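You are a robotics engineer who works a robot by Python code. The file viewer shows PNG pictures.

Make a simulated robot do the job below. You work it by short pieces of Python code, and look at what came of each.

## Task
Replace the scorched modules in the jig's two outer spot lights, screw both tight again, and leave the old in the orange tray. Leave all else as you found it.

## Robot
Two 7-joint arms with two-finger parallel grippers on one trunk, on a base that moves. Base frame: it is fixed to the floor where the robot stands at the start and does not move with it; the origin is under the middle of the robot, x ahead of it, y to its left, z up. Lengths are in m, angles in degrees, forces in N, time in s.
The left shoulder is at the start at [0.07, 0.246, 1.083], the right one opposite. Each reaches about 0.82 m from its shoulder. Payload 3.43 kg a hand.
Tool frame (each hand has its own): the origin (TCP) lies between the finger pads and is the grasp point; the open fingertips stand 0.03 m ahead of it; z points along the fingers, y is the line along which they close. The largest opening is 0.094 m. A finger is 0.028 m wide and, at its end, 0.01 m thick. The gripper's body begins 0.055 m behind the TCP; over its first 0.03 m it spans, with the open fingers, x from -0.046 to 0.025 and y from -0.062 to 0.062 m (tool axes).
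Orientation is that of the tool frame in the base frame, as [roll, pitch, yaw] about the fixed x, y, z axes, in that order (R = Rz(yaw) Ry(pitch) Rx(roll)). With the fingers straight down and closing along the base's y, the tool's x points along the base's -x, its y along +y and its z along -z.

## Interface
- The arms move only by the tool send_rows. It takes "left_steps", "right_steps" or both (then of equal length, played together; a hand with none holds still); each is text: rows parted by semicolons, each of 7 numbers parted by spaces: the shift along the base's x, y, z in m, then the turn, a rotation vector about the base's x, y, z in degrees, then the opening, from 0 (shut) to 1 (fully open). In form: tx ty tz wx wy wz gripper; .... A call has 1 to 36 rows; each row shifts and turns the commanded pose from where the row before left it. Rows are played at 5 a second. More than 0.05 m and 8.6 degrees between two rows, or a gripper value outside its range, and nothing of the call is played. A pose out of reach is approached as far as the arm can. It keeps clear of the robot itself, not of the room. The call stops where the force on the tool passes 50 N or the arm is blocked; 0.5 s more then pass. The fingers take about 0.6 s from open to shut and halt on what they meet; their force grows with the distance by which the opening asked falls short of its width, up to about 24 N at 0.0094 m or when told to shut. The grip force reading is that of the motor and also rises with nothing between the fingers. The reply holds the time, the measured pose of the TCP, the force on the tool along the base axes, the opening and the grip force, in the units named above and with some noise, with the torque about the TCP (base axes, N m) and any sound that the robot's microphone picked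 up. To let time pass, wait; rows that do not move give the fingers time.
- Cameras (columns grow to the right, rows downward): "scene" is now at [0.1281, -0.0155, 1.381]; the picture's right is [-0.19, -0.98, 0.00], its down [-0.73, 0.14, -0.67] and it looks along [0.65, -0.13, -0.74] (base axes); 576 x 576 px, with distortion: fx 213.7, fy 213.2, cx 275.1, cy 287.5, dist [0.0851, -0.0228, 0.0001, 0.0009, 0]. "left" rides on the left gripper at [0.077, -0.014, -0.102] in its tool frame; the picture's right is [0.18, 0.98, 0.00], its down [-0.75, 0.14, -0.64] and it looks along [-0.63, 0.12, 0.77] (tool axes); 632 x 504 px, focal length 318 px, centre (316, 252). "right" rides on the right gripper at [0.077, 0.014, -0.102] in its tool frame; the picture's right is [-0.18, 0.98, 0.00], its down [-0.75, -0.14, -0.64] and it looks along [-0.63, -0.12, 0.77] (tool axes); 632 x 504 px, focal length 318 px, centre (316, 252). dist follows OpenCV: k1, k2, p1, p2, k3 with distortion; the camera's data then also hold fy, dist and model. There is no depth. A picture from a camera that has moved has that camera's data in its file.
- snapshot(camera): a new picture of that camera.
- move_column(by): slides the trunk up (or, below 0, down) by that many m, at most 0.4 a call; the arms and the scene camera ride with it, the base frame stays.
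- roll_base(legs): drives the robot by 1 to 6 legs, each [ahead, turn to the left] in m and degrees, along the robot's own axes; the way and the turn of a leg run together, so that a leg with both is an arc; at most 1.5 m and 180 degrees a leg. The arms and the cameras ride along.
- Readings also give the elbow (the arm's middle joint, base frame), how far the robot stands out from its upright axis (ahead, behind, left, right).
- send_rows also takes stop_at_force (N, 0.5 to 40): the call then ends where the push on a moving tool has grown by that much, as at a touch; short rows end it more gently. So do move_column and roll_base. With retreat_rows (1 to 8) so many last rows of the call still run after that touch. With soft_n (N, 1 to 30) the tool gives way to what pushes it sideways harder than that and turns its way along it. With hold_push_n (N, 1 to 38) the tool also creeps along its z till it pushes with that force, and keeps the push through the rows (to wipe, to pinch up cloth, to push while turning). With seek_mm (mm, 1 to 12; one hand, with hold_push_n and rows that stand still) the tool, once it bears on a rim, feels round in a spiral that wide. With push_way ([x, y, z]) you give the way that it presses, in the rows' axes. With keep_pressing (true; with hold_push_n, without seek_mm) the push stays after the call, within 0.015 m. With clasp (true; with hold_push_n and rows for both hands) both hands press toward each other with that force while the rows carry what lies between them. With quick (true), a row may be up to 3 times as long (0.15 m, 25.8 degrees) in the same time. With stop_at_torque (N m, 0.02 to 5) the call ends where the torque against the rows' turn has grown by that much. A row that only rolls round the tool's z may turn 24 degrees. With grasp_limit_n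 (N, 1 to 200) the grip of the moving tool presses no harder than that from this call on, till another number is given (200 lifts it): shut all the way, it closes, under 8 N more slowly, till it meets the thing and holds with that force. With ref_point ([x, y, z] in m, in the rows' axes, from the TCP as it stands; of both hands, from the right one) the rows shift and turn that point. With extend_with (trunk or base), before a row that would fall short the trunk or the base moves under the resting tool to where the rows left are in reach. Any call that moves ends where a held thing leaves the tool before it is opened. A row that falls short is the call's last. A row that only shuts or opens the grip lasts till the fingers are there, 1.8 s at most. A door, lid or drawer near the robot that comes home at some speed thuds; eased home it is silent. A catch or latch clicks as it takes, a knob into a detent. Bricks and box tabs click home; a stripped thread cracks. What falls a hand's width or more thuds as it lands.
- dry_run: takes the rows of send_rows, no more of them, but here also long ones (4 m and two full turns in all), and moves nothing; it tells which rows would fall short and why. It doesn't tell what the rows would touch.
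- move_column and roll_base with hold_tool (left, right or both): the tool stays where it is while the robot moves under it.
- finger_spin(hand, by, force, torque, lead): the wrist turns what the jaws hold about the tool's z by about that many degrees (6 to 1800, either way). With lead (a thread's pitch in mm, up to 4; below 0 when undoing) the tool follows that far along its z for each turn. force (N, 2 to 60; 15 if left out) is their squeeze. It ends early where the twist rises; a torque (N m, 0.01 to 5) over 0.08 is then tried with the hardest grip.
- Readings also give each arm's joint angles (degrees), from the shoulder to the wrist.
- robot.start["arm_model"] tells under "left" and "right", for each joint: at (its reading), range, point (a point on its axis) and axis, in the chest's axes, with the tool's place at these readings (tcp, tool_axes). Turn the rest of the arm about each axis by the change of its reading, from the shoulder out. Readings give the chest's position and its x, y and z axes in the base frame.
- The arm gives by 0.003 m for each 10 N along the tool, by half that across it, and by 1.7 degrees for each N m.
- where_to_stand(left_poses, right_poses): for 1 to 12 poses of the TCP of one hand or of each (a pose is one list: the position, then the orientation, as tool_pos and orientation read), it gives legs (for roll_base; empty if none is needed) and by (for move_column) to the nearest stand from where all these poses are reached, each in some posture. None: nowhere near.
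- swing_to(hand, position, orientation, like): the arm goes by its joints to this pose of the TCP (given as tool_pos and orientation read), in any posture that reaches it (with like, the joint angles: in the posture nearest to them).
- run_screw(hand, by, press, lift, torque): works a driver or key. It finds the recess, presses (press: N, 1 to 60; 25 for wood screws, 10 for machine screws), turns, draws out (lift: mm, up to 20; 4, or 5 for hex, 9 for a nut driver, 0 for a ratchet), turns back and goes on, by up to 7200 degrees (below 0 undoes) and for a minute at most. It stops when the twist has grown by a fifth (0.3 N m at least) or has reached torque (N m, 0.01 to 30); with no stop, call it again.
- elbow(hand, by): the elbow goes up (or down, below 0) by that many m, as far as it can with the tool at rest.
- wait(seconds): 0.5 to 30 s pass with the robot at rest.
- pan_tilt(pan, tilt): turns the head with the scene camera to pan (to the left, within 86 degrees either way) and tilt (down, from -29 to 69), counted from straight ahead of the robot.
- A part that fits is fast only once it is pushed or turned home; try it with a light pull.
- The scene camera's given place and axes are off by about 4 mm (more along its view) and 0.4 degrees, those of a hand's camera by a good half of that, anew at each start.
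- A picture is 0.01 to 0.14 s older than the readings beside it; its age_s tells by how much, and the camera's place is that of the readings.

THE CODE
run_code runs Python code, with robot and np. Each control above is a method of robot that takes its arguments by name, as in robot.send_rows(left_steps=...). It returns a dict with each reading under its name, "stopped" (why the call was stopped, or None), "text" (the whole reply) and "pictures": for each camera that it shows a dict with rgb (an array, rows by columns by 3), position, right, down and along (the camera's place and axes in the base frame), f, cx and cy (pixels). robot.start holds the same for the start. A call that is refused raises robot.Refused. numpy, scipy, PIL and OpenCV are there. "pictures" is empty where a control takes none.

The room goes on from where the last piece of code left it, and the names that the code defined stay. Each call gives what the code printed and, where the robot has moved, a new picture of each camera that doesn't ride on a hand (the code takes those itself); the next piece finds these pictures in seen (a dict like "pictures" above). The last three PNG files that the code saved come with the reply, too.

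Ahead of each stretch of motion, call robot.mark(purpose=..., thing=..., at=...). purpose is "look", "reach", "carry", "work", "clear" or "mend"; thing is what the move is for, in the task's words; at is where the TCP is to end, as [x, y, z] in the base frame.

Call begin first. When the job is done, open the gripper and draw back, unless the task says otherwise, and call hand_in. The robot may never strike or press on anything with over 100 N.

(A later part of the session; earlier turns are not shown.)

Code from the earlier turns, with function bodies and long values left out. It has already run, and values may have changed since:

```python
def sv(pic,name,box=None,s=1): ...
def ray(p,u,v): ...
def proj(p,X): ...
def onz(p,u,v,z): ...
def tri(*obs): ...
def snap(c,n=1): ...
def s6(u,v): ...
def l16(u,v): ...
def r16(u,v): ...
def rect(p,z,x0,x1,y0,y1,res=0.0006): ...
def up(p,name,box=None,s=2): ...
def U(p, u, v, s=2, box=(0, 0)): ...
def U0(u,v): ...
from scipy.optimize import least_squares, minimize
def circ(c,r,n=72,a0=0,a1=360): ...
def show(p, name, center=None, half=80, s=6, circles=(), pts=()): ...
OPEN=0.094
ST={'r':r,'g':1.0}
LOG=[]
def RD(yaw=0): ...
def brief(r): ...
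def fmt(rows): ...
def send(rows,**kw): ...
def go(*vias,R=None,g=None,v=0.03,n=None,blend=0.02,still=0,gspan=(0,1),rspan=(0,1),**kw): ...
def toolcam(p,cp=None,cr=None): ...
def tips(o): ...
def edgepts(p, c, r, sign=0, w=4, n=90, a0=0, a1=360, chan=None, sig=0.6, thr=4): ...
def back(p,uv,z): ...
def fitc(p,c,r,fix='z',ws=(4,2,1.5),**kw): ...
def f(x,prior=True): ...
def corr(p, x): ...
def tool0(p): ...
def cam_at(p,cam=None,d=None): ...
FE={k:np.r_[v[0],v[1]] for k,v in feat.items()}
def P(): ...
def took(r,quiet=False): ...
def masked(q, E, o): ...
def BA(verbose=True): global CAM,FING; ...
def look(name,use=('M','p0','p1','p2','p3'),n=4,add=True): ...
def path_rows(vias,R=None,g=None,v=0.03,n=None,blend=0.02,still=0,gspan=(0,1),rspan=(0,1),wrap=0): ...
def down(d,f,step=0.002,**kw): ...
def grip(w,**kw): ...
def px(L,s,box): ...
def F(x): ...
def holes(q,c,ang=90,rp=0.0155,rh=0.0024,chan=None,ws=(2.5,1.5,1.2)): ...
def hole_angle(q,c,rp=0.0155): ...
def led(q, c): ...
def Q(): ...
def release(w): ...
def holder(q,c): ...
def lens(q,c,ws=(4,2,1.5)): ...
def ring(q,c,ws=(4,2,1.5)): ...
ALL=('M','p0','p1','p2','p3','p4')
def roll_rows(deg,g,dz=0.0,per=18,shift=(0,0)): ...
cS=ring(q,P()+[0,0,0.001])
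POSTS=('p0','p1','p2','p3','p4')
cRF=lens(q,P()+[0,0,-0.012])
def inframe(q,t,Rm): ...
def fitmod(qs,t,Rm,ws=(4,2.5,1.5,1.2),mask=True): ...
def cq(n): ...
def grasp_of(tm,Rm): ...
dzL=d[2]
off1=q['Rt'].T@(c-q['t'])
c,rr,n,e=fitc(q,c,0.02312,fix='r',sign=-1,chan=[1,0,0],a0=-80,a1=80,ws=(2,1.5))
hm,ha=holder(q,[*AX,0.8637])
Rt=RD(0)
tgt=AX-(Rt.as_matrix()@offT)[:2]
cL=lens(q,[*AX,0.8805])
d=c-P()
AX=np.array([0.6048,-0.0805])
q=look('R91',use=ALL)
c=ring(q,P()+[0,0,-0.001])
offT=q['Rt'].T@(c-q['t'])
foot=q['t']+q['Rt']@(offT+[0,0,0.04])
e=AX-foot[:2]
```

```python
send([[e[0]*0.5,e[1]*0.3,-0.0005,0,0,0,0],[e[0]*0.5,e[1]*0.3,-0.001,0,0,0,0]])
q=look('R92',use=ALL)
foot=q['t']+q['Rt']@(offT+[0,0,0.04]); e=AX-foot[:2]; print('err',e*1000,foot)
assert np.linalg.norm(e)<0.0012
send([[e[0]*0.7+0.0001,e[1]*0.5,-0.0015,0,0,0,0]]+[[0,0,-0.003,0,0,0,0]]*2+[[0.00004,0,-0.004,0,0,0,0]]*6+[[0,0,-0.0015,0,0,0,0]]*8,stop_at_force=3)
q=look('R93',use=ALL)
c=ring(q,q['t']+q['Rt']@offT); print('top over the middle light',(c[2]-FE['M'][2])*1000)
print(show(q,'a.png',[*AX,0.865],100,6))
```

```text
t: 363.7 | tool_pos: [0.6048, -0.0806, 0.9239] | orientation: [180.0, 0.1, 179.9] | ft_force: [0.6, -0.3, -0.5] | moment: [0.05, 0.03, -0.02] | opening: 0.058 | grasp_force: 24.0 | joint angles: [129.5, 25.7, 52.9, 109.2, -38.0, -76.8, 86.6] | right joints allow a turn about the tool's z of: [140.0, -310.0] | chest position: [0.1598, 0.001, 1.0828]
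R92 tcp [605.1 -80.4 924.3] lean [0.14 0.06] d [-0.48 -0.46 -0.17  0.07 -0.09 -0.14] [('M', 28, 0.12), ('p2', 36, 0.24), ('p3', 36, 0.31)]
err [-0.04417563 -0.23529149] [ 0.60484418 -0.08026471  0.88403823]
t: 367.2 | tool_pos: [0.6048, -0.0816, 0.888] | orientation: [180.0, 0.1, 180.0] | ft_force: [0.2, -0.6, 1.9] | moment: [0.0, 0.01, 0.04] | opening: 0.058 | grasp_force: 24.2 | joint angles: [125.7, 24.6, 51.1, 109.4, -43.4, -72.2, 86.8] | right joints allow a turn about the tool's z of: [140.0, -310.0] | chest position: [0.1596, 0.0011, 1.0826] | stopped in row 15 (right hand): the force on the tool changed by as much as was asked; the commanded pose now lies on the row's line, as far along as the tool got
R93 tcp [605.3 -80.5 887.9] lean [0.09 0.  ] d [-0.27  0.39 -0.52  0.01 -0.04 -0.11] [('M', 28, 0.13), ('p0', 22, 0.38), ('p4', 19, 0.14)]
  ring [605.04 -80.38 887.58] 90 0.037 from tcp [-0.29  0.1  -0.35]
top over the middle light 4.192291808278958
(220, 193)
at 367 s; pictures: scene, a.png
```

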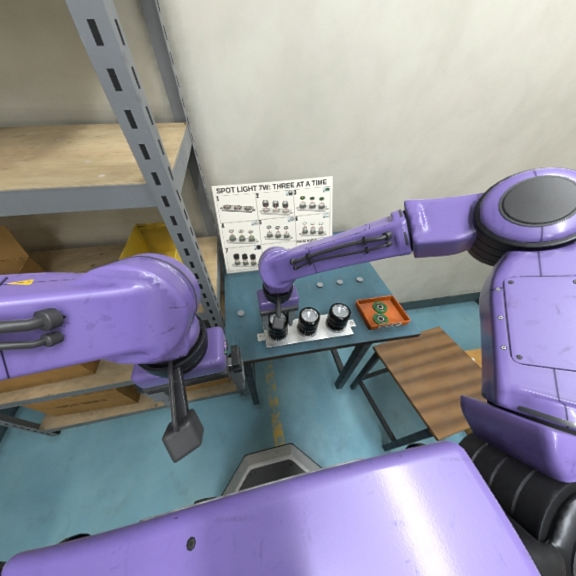

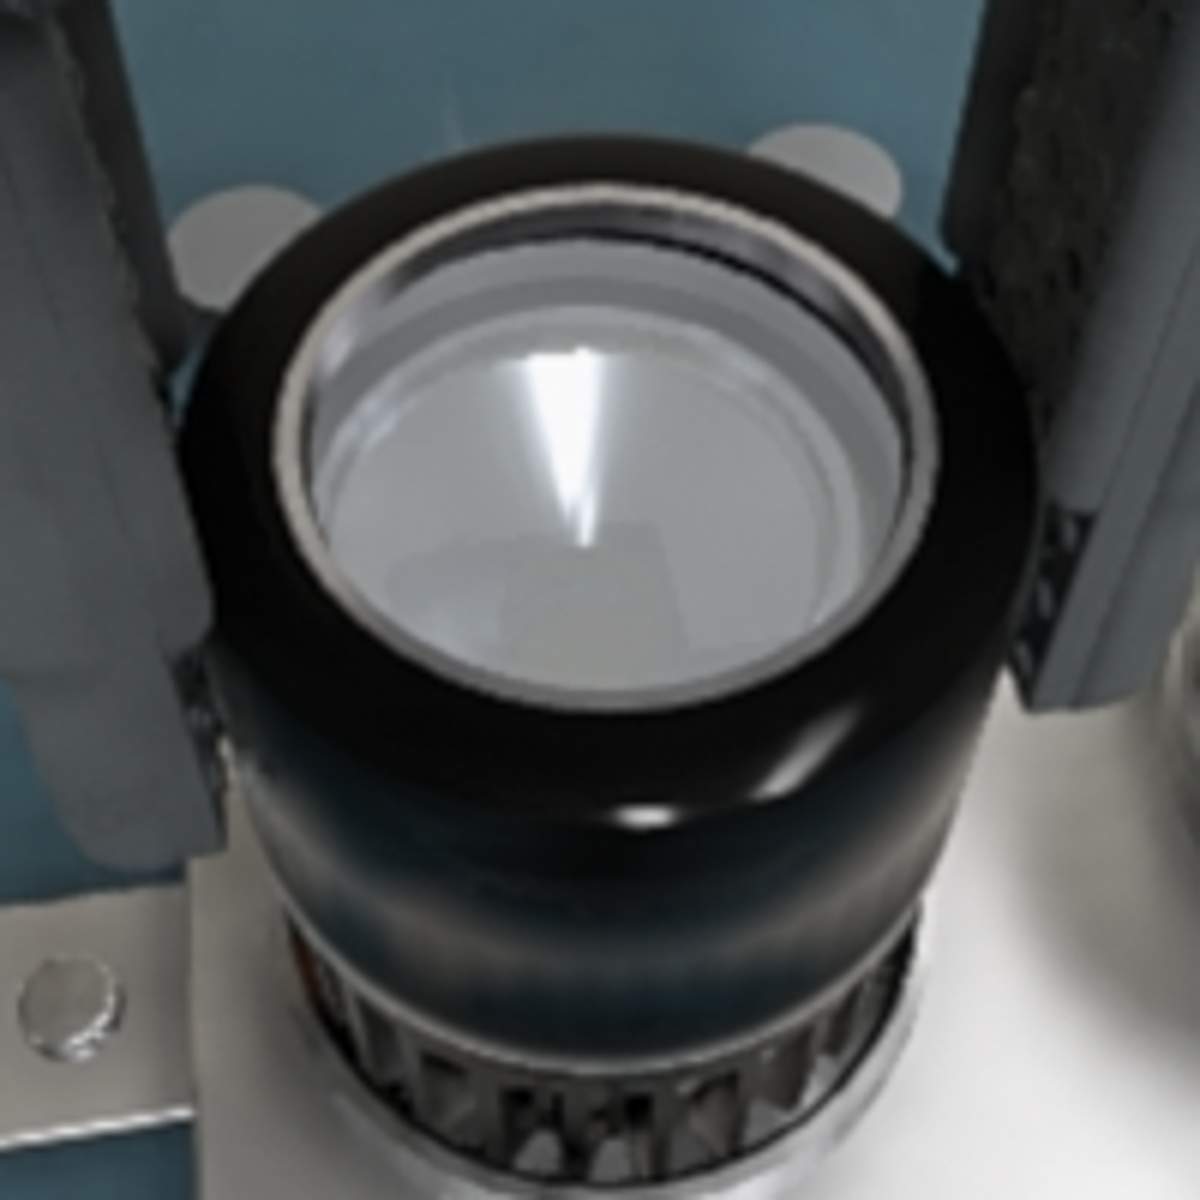

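```python
robot.mark(purpose='work',thing='screw the left outer spot light tight',at=[*AX,0.884])
took(robot.finger_spin(hand='right',by=1440,force=15,torque=0.7,lead=1.5))
ST['g']=ST['r']['right_opening']/OPEN
q=look('R94',use=ALL,add=False)
c=ring(q,[*AX,0.8835],ws=(6,3,2,1.5)); print('top over the middle light',(c[2]-FE['M'][2])*1000)
up(q,'r.png'); print(ST['r']['right_elbow'])
```

```text
t: 428.9 | tool_pos: [0.6052, -0.0801, 0.8825] | orientation: [-179.9, -0.3, -149.9] | ft_force: [-0.3, -0.2, -0.5] | mean force: [0.32, 0.15, -0.02] | moment: [0.01, 0.01, -0.01] | opening: 0.0735 | grasp_force: 0.1 | joint angles: [130.2, 19.8, 45.1, 109.2, -39.2, -65.6, 51.3] | chest position: [0.1584, 0.0, 1.0836] | fingers rolled: 1108.0 | strokes: 10 | stopped: the twist at the wrist rose to the torque asked for
R94 tcp [605.5 -79.8 883. ] lean [-0.28 -0.18] d [-0.1   0.    0.21  0.02  0.07 -0.22] [('M', 27, 0.14), ('p1', 21, 0.19)]
  ring [604.9  -80.1  882.92] 90 0.039 from tcp [-0.56 -0.31 -0.12]
top over the middle light -0.46770819172103906
[0.4551, -0.3253, 1.2465]
at 429 s; pictures: scene, r.png
```

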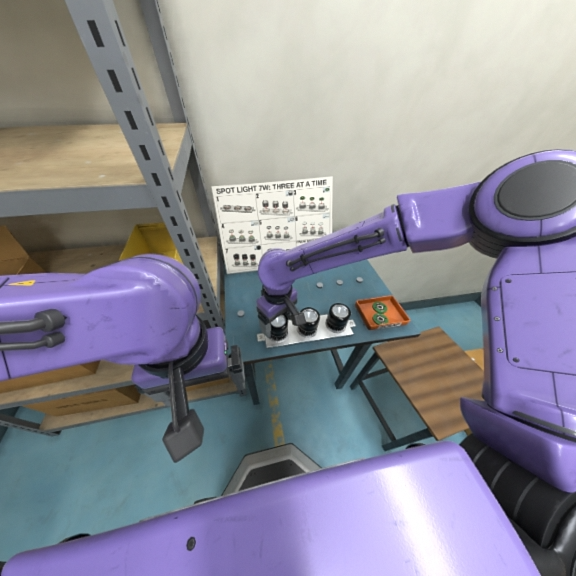

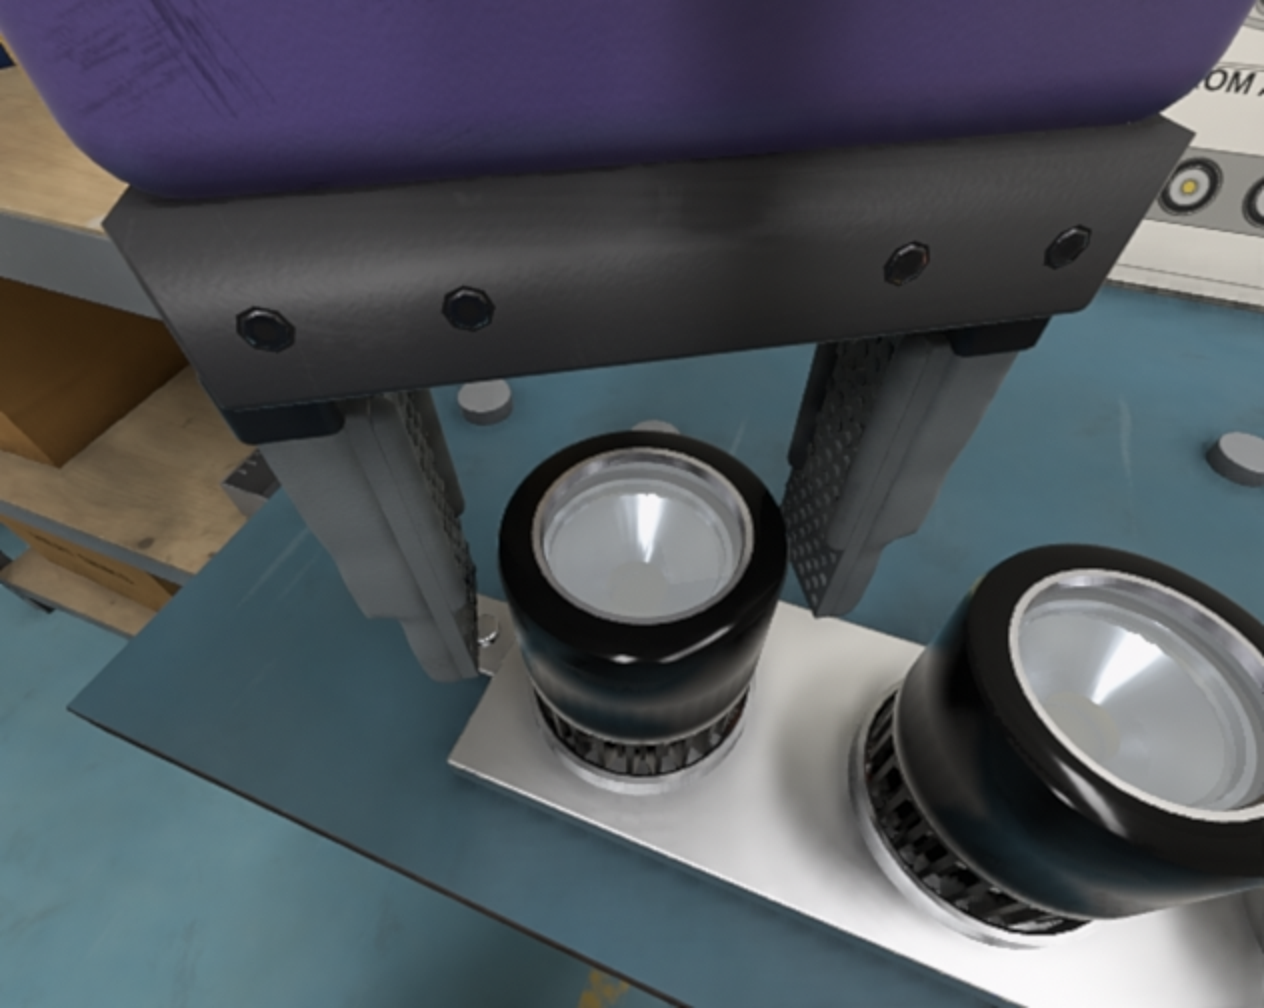

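```python
END=[0.55,-0.185,1.01]
robot.mark(purpose='clear',thing='the jig with its spot lights',at=END)
go([*P()[:2],0.96],END,R=RD(0),g=1.0,gspan=(0.35,0.9),rspan=(0.3,1),blend=0.03,still=1)
q=look('R95',use=ALL,add=False)
for k in 'LMR':
    E=masked(q,edgepts(q,FE[k][:3],FE[k][3],sign=-1,w=2.5),q['open'])
    print(k,len(E),(FE[k][:3]*1000).round(2)); ring(q,FE[k][:3],ws=(2.5,1.5))
up(q,'r.png')
S2=snap('scene',6); sv(S2,'a.png',(200,230,430,370),5)
print([l for t in LOG for l in t.split('\n') if any(w in l.lower() for w in ('sound','thud','crack','click','heard'))])
```

```text
t: 431.4 | tool_pos: [0.5501, -0.1864, 1.011] | orientation: [179.9, -0.1, -179.4] | ft_force: [0.8, 0.5, -0.1] | moment: [-0.02, -0.01, 0.02] | opening: 0.0918 | grasp_force: 0.0 | joint angles: [159.9, 41.3, 36.2, 124.3, -23.6, -84.2, 75.1] | right joints allow a turn about the tool's z of: [110.0, -310.0] | chest position: [0.1584, 0.0004, 1.0838]
R95 tcp [ 549.5 -184.4 1011.2] lean [-0.05  0.1 ] d [-1.22  1.26  0.13  0.   -0.06 -0.07] [('M', 36, 0.18), ('p1', 36, 0.21), ('p2', 29, 0.2), ('p4', 36, 0.16)]
L 30 [604.88 -80.74 883.21]
  ring [604.13 -80.83 884.15] 48 0.049 from tcp [  54.61  103.52 -127.03]
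M 90 [ 602.61 -170.73  883.39]
  ring [ 601.77 -170.73  884.94] 90 0.006 from tcp [  52.25   13.62 -126.24]
R 71 [ 600.52 -260.84  883.44]
  ring [ 599.57 -259.13  885.31] 81 0.013 from tcp [  50.05  -74.78 -125.87]
[]
at 431 s; pictures: scene, r.png, a.png
```

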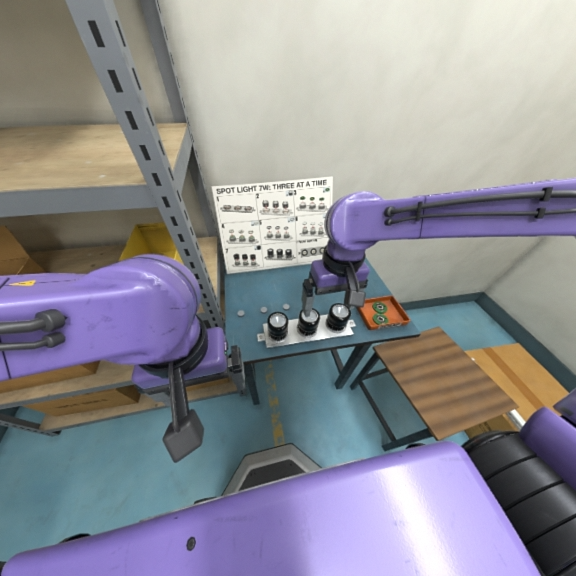

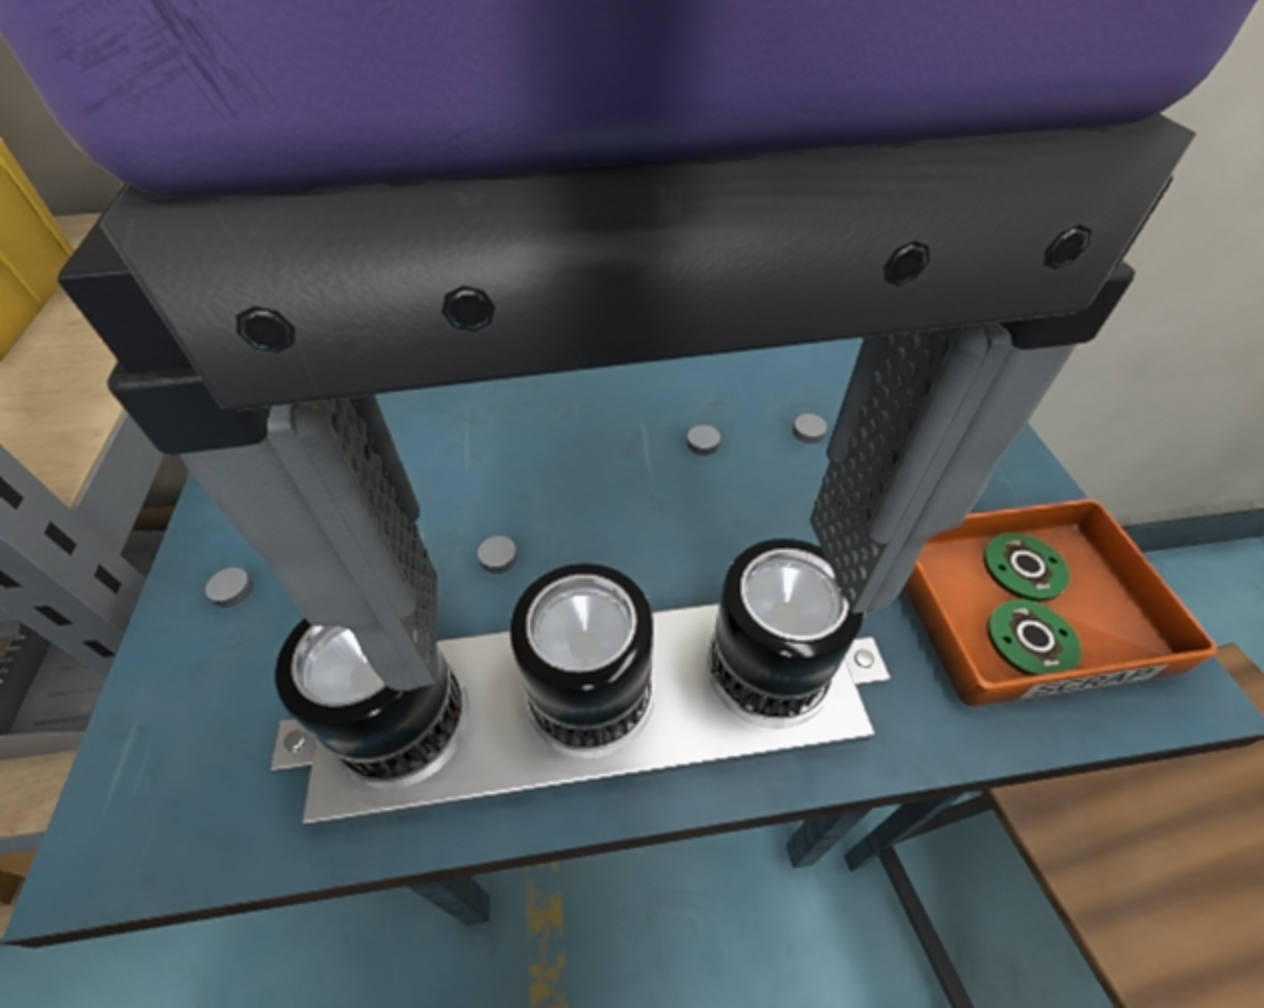

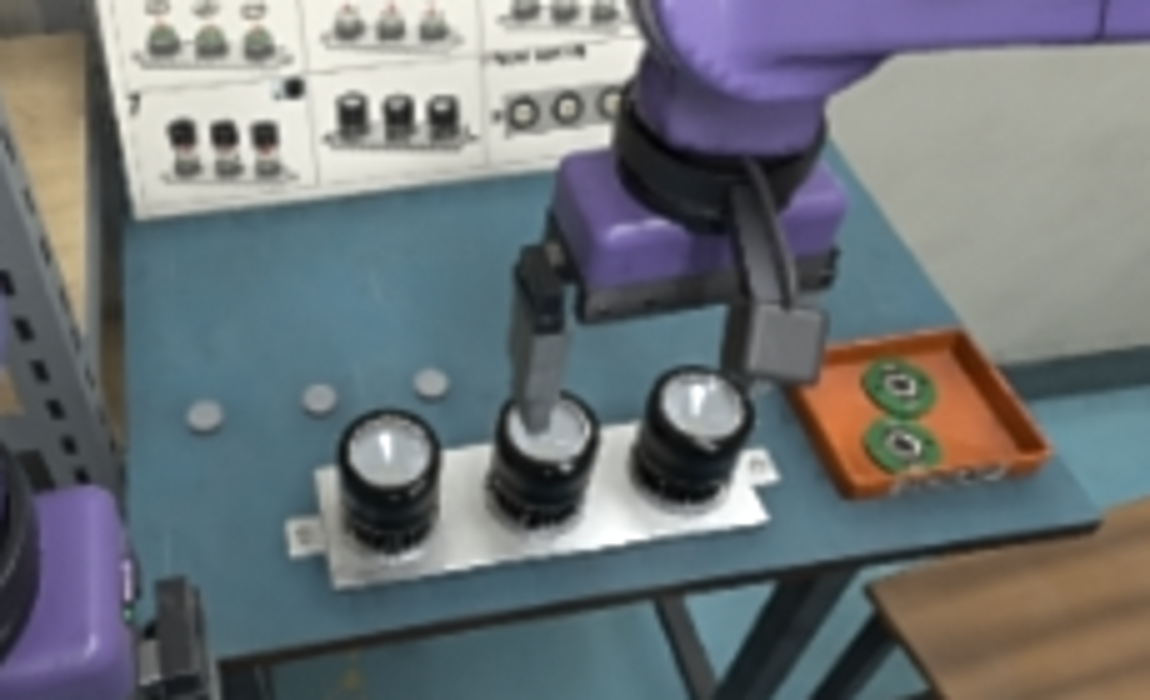

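```python
def cen(n,k,z=0.8834):
    q=cq(n); c=np.r_[FE[k][:2],z]; rr=FE[k][3]
    for w in (3,2,1.5):
        E=masked(q,edgepts(q,c,rr,sign=-1,w=w,thr=8),q['open']); X=back(q,E,z)[:,:2]
        s=least_squares(lambda x:(np.linalg.norm(X-x[:2],axis=1)-x[2])*1000,[c[0],c[1],rr],loss='cauchy',f_scale=0.15,x_scale=0.001); c=np.r_[s.x[:2],z]; rr=s.x[2]
    return (q,*proj(q,c)[0])
for k in 'MR': print(k,tri(cen('R54',k),cen('R95',k)))
for n in ('R49','R94'):
    q=cq(n); print(n,'left minus middle, mm',round((ring(q,FE['L'][:3])[2]-ring(q,FE['M'][:3],ws=(2,1.5))[2])*1000,2))
```

```text
M (array([ 0.6026, -0.1707,  0.8834]), [0.0, 0.0])
R (array([ 0.6006, -0.2598,  0.8831]), [0.0002, 0.0002])
  ring [604.99 -80.77 883.07] 90 0.038 from tcp [0.46 1.04 0.86]
  ring [ 602.63 -170.83  883.31] 75 0.033 from tcp [ -1.9  -89.02   1.1 ]
R49 left minus middle, mm -0.24
  ring [604.9  -80.1  882.92] 90 0.039 from tcp [-0.56 -0.31 -0.12]
  ring [ 602.61 -170.73  883.39] 68 0.032 from tcp [ -2.85 -90.94   0.35]
R94 left minus middle, mm -0.47
at 431 s; pictures: none, as the robot has not moved
```

Request:
hand_in()

```text
Handed in.
```

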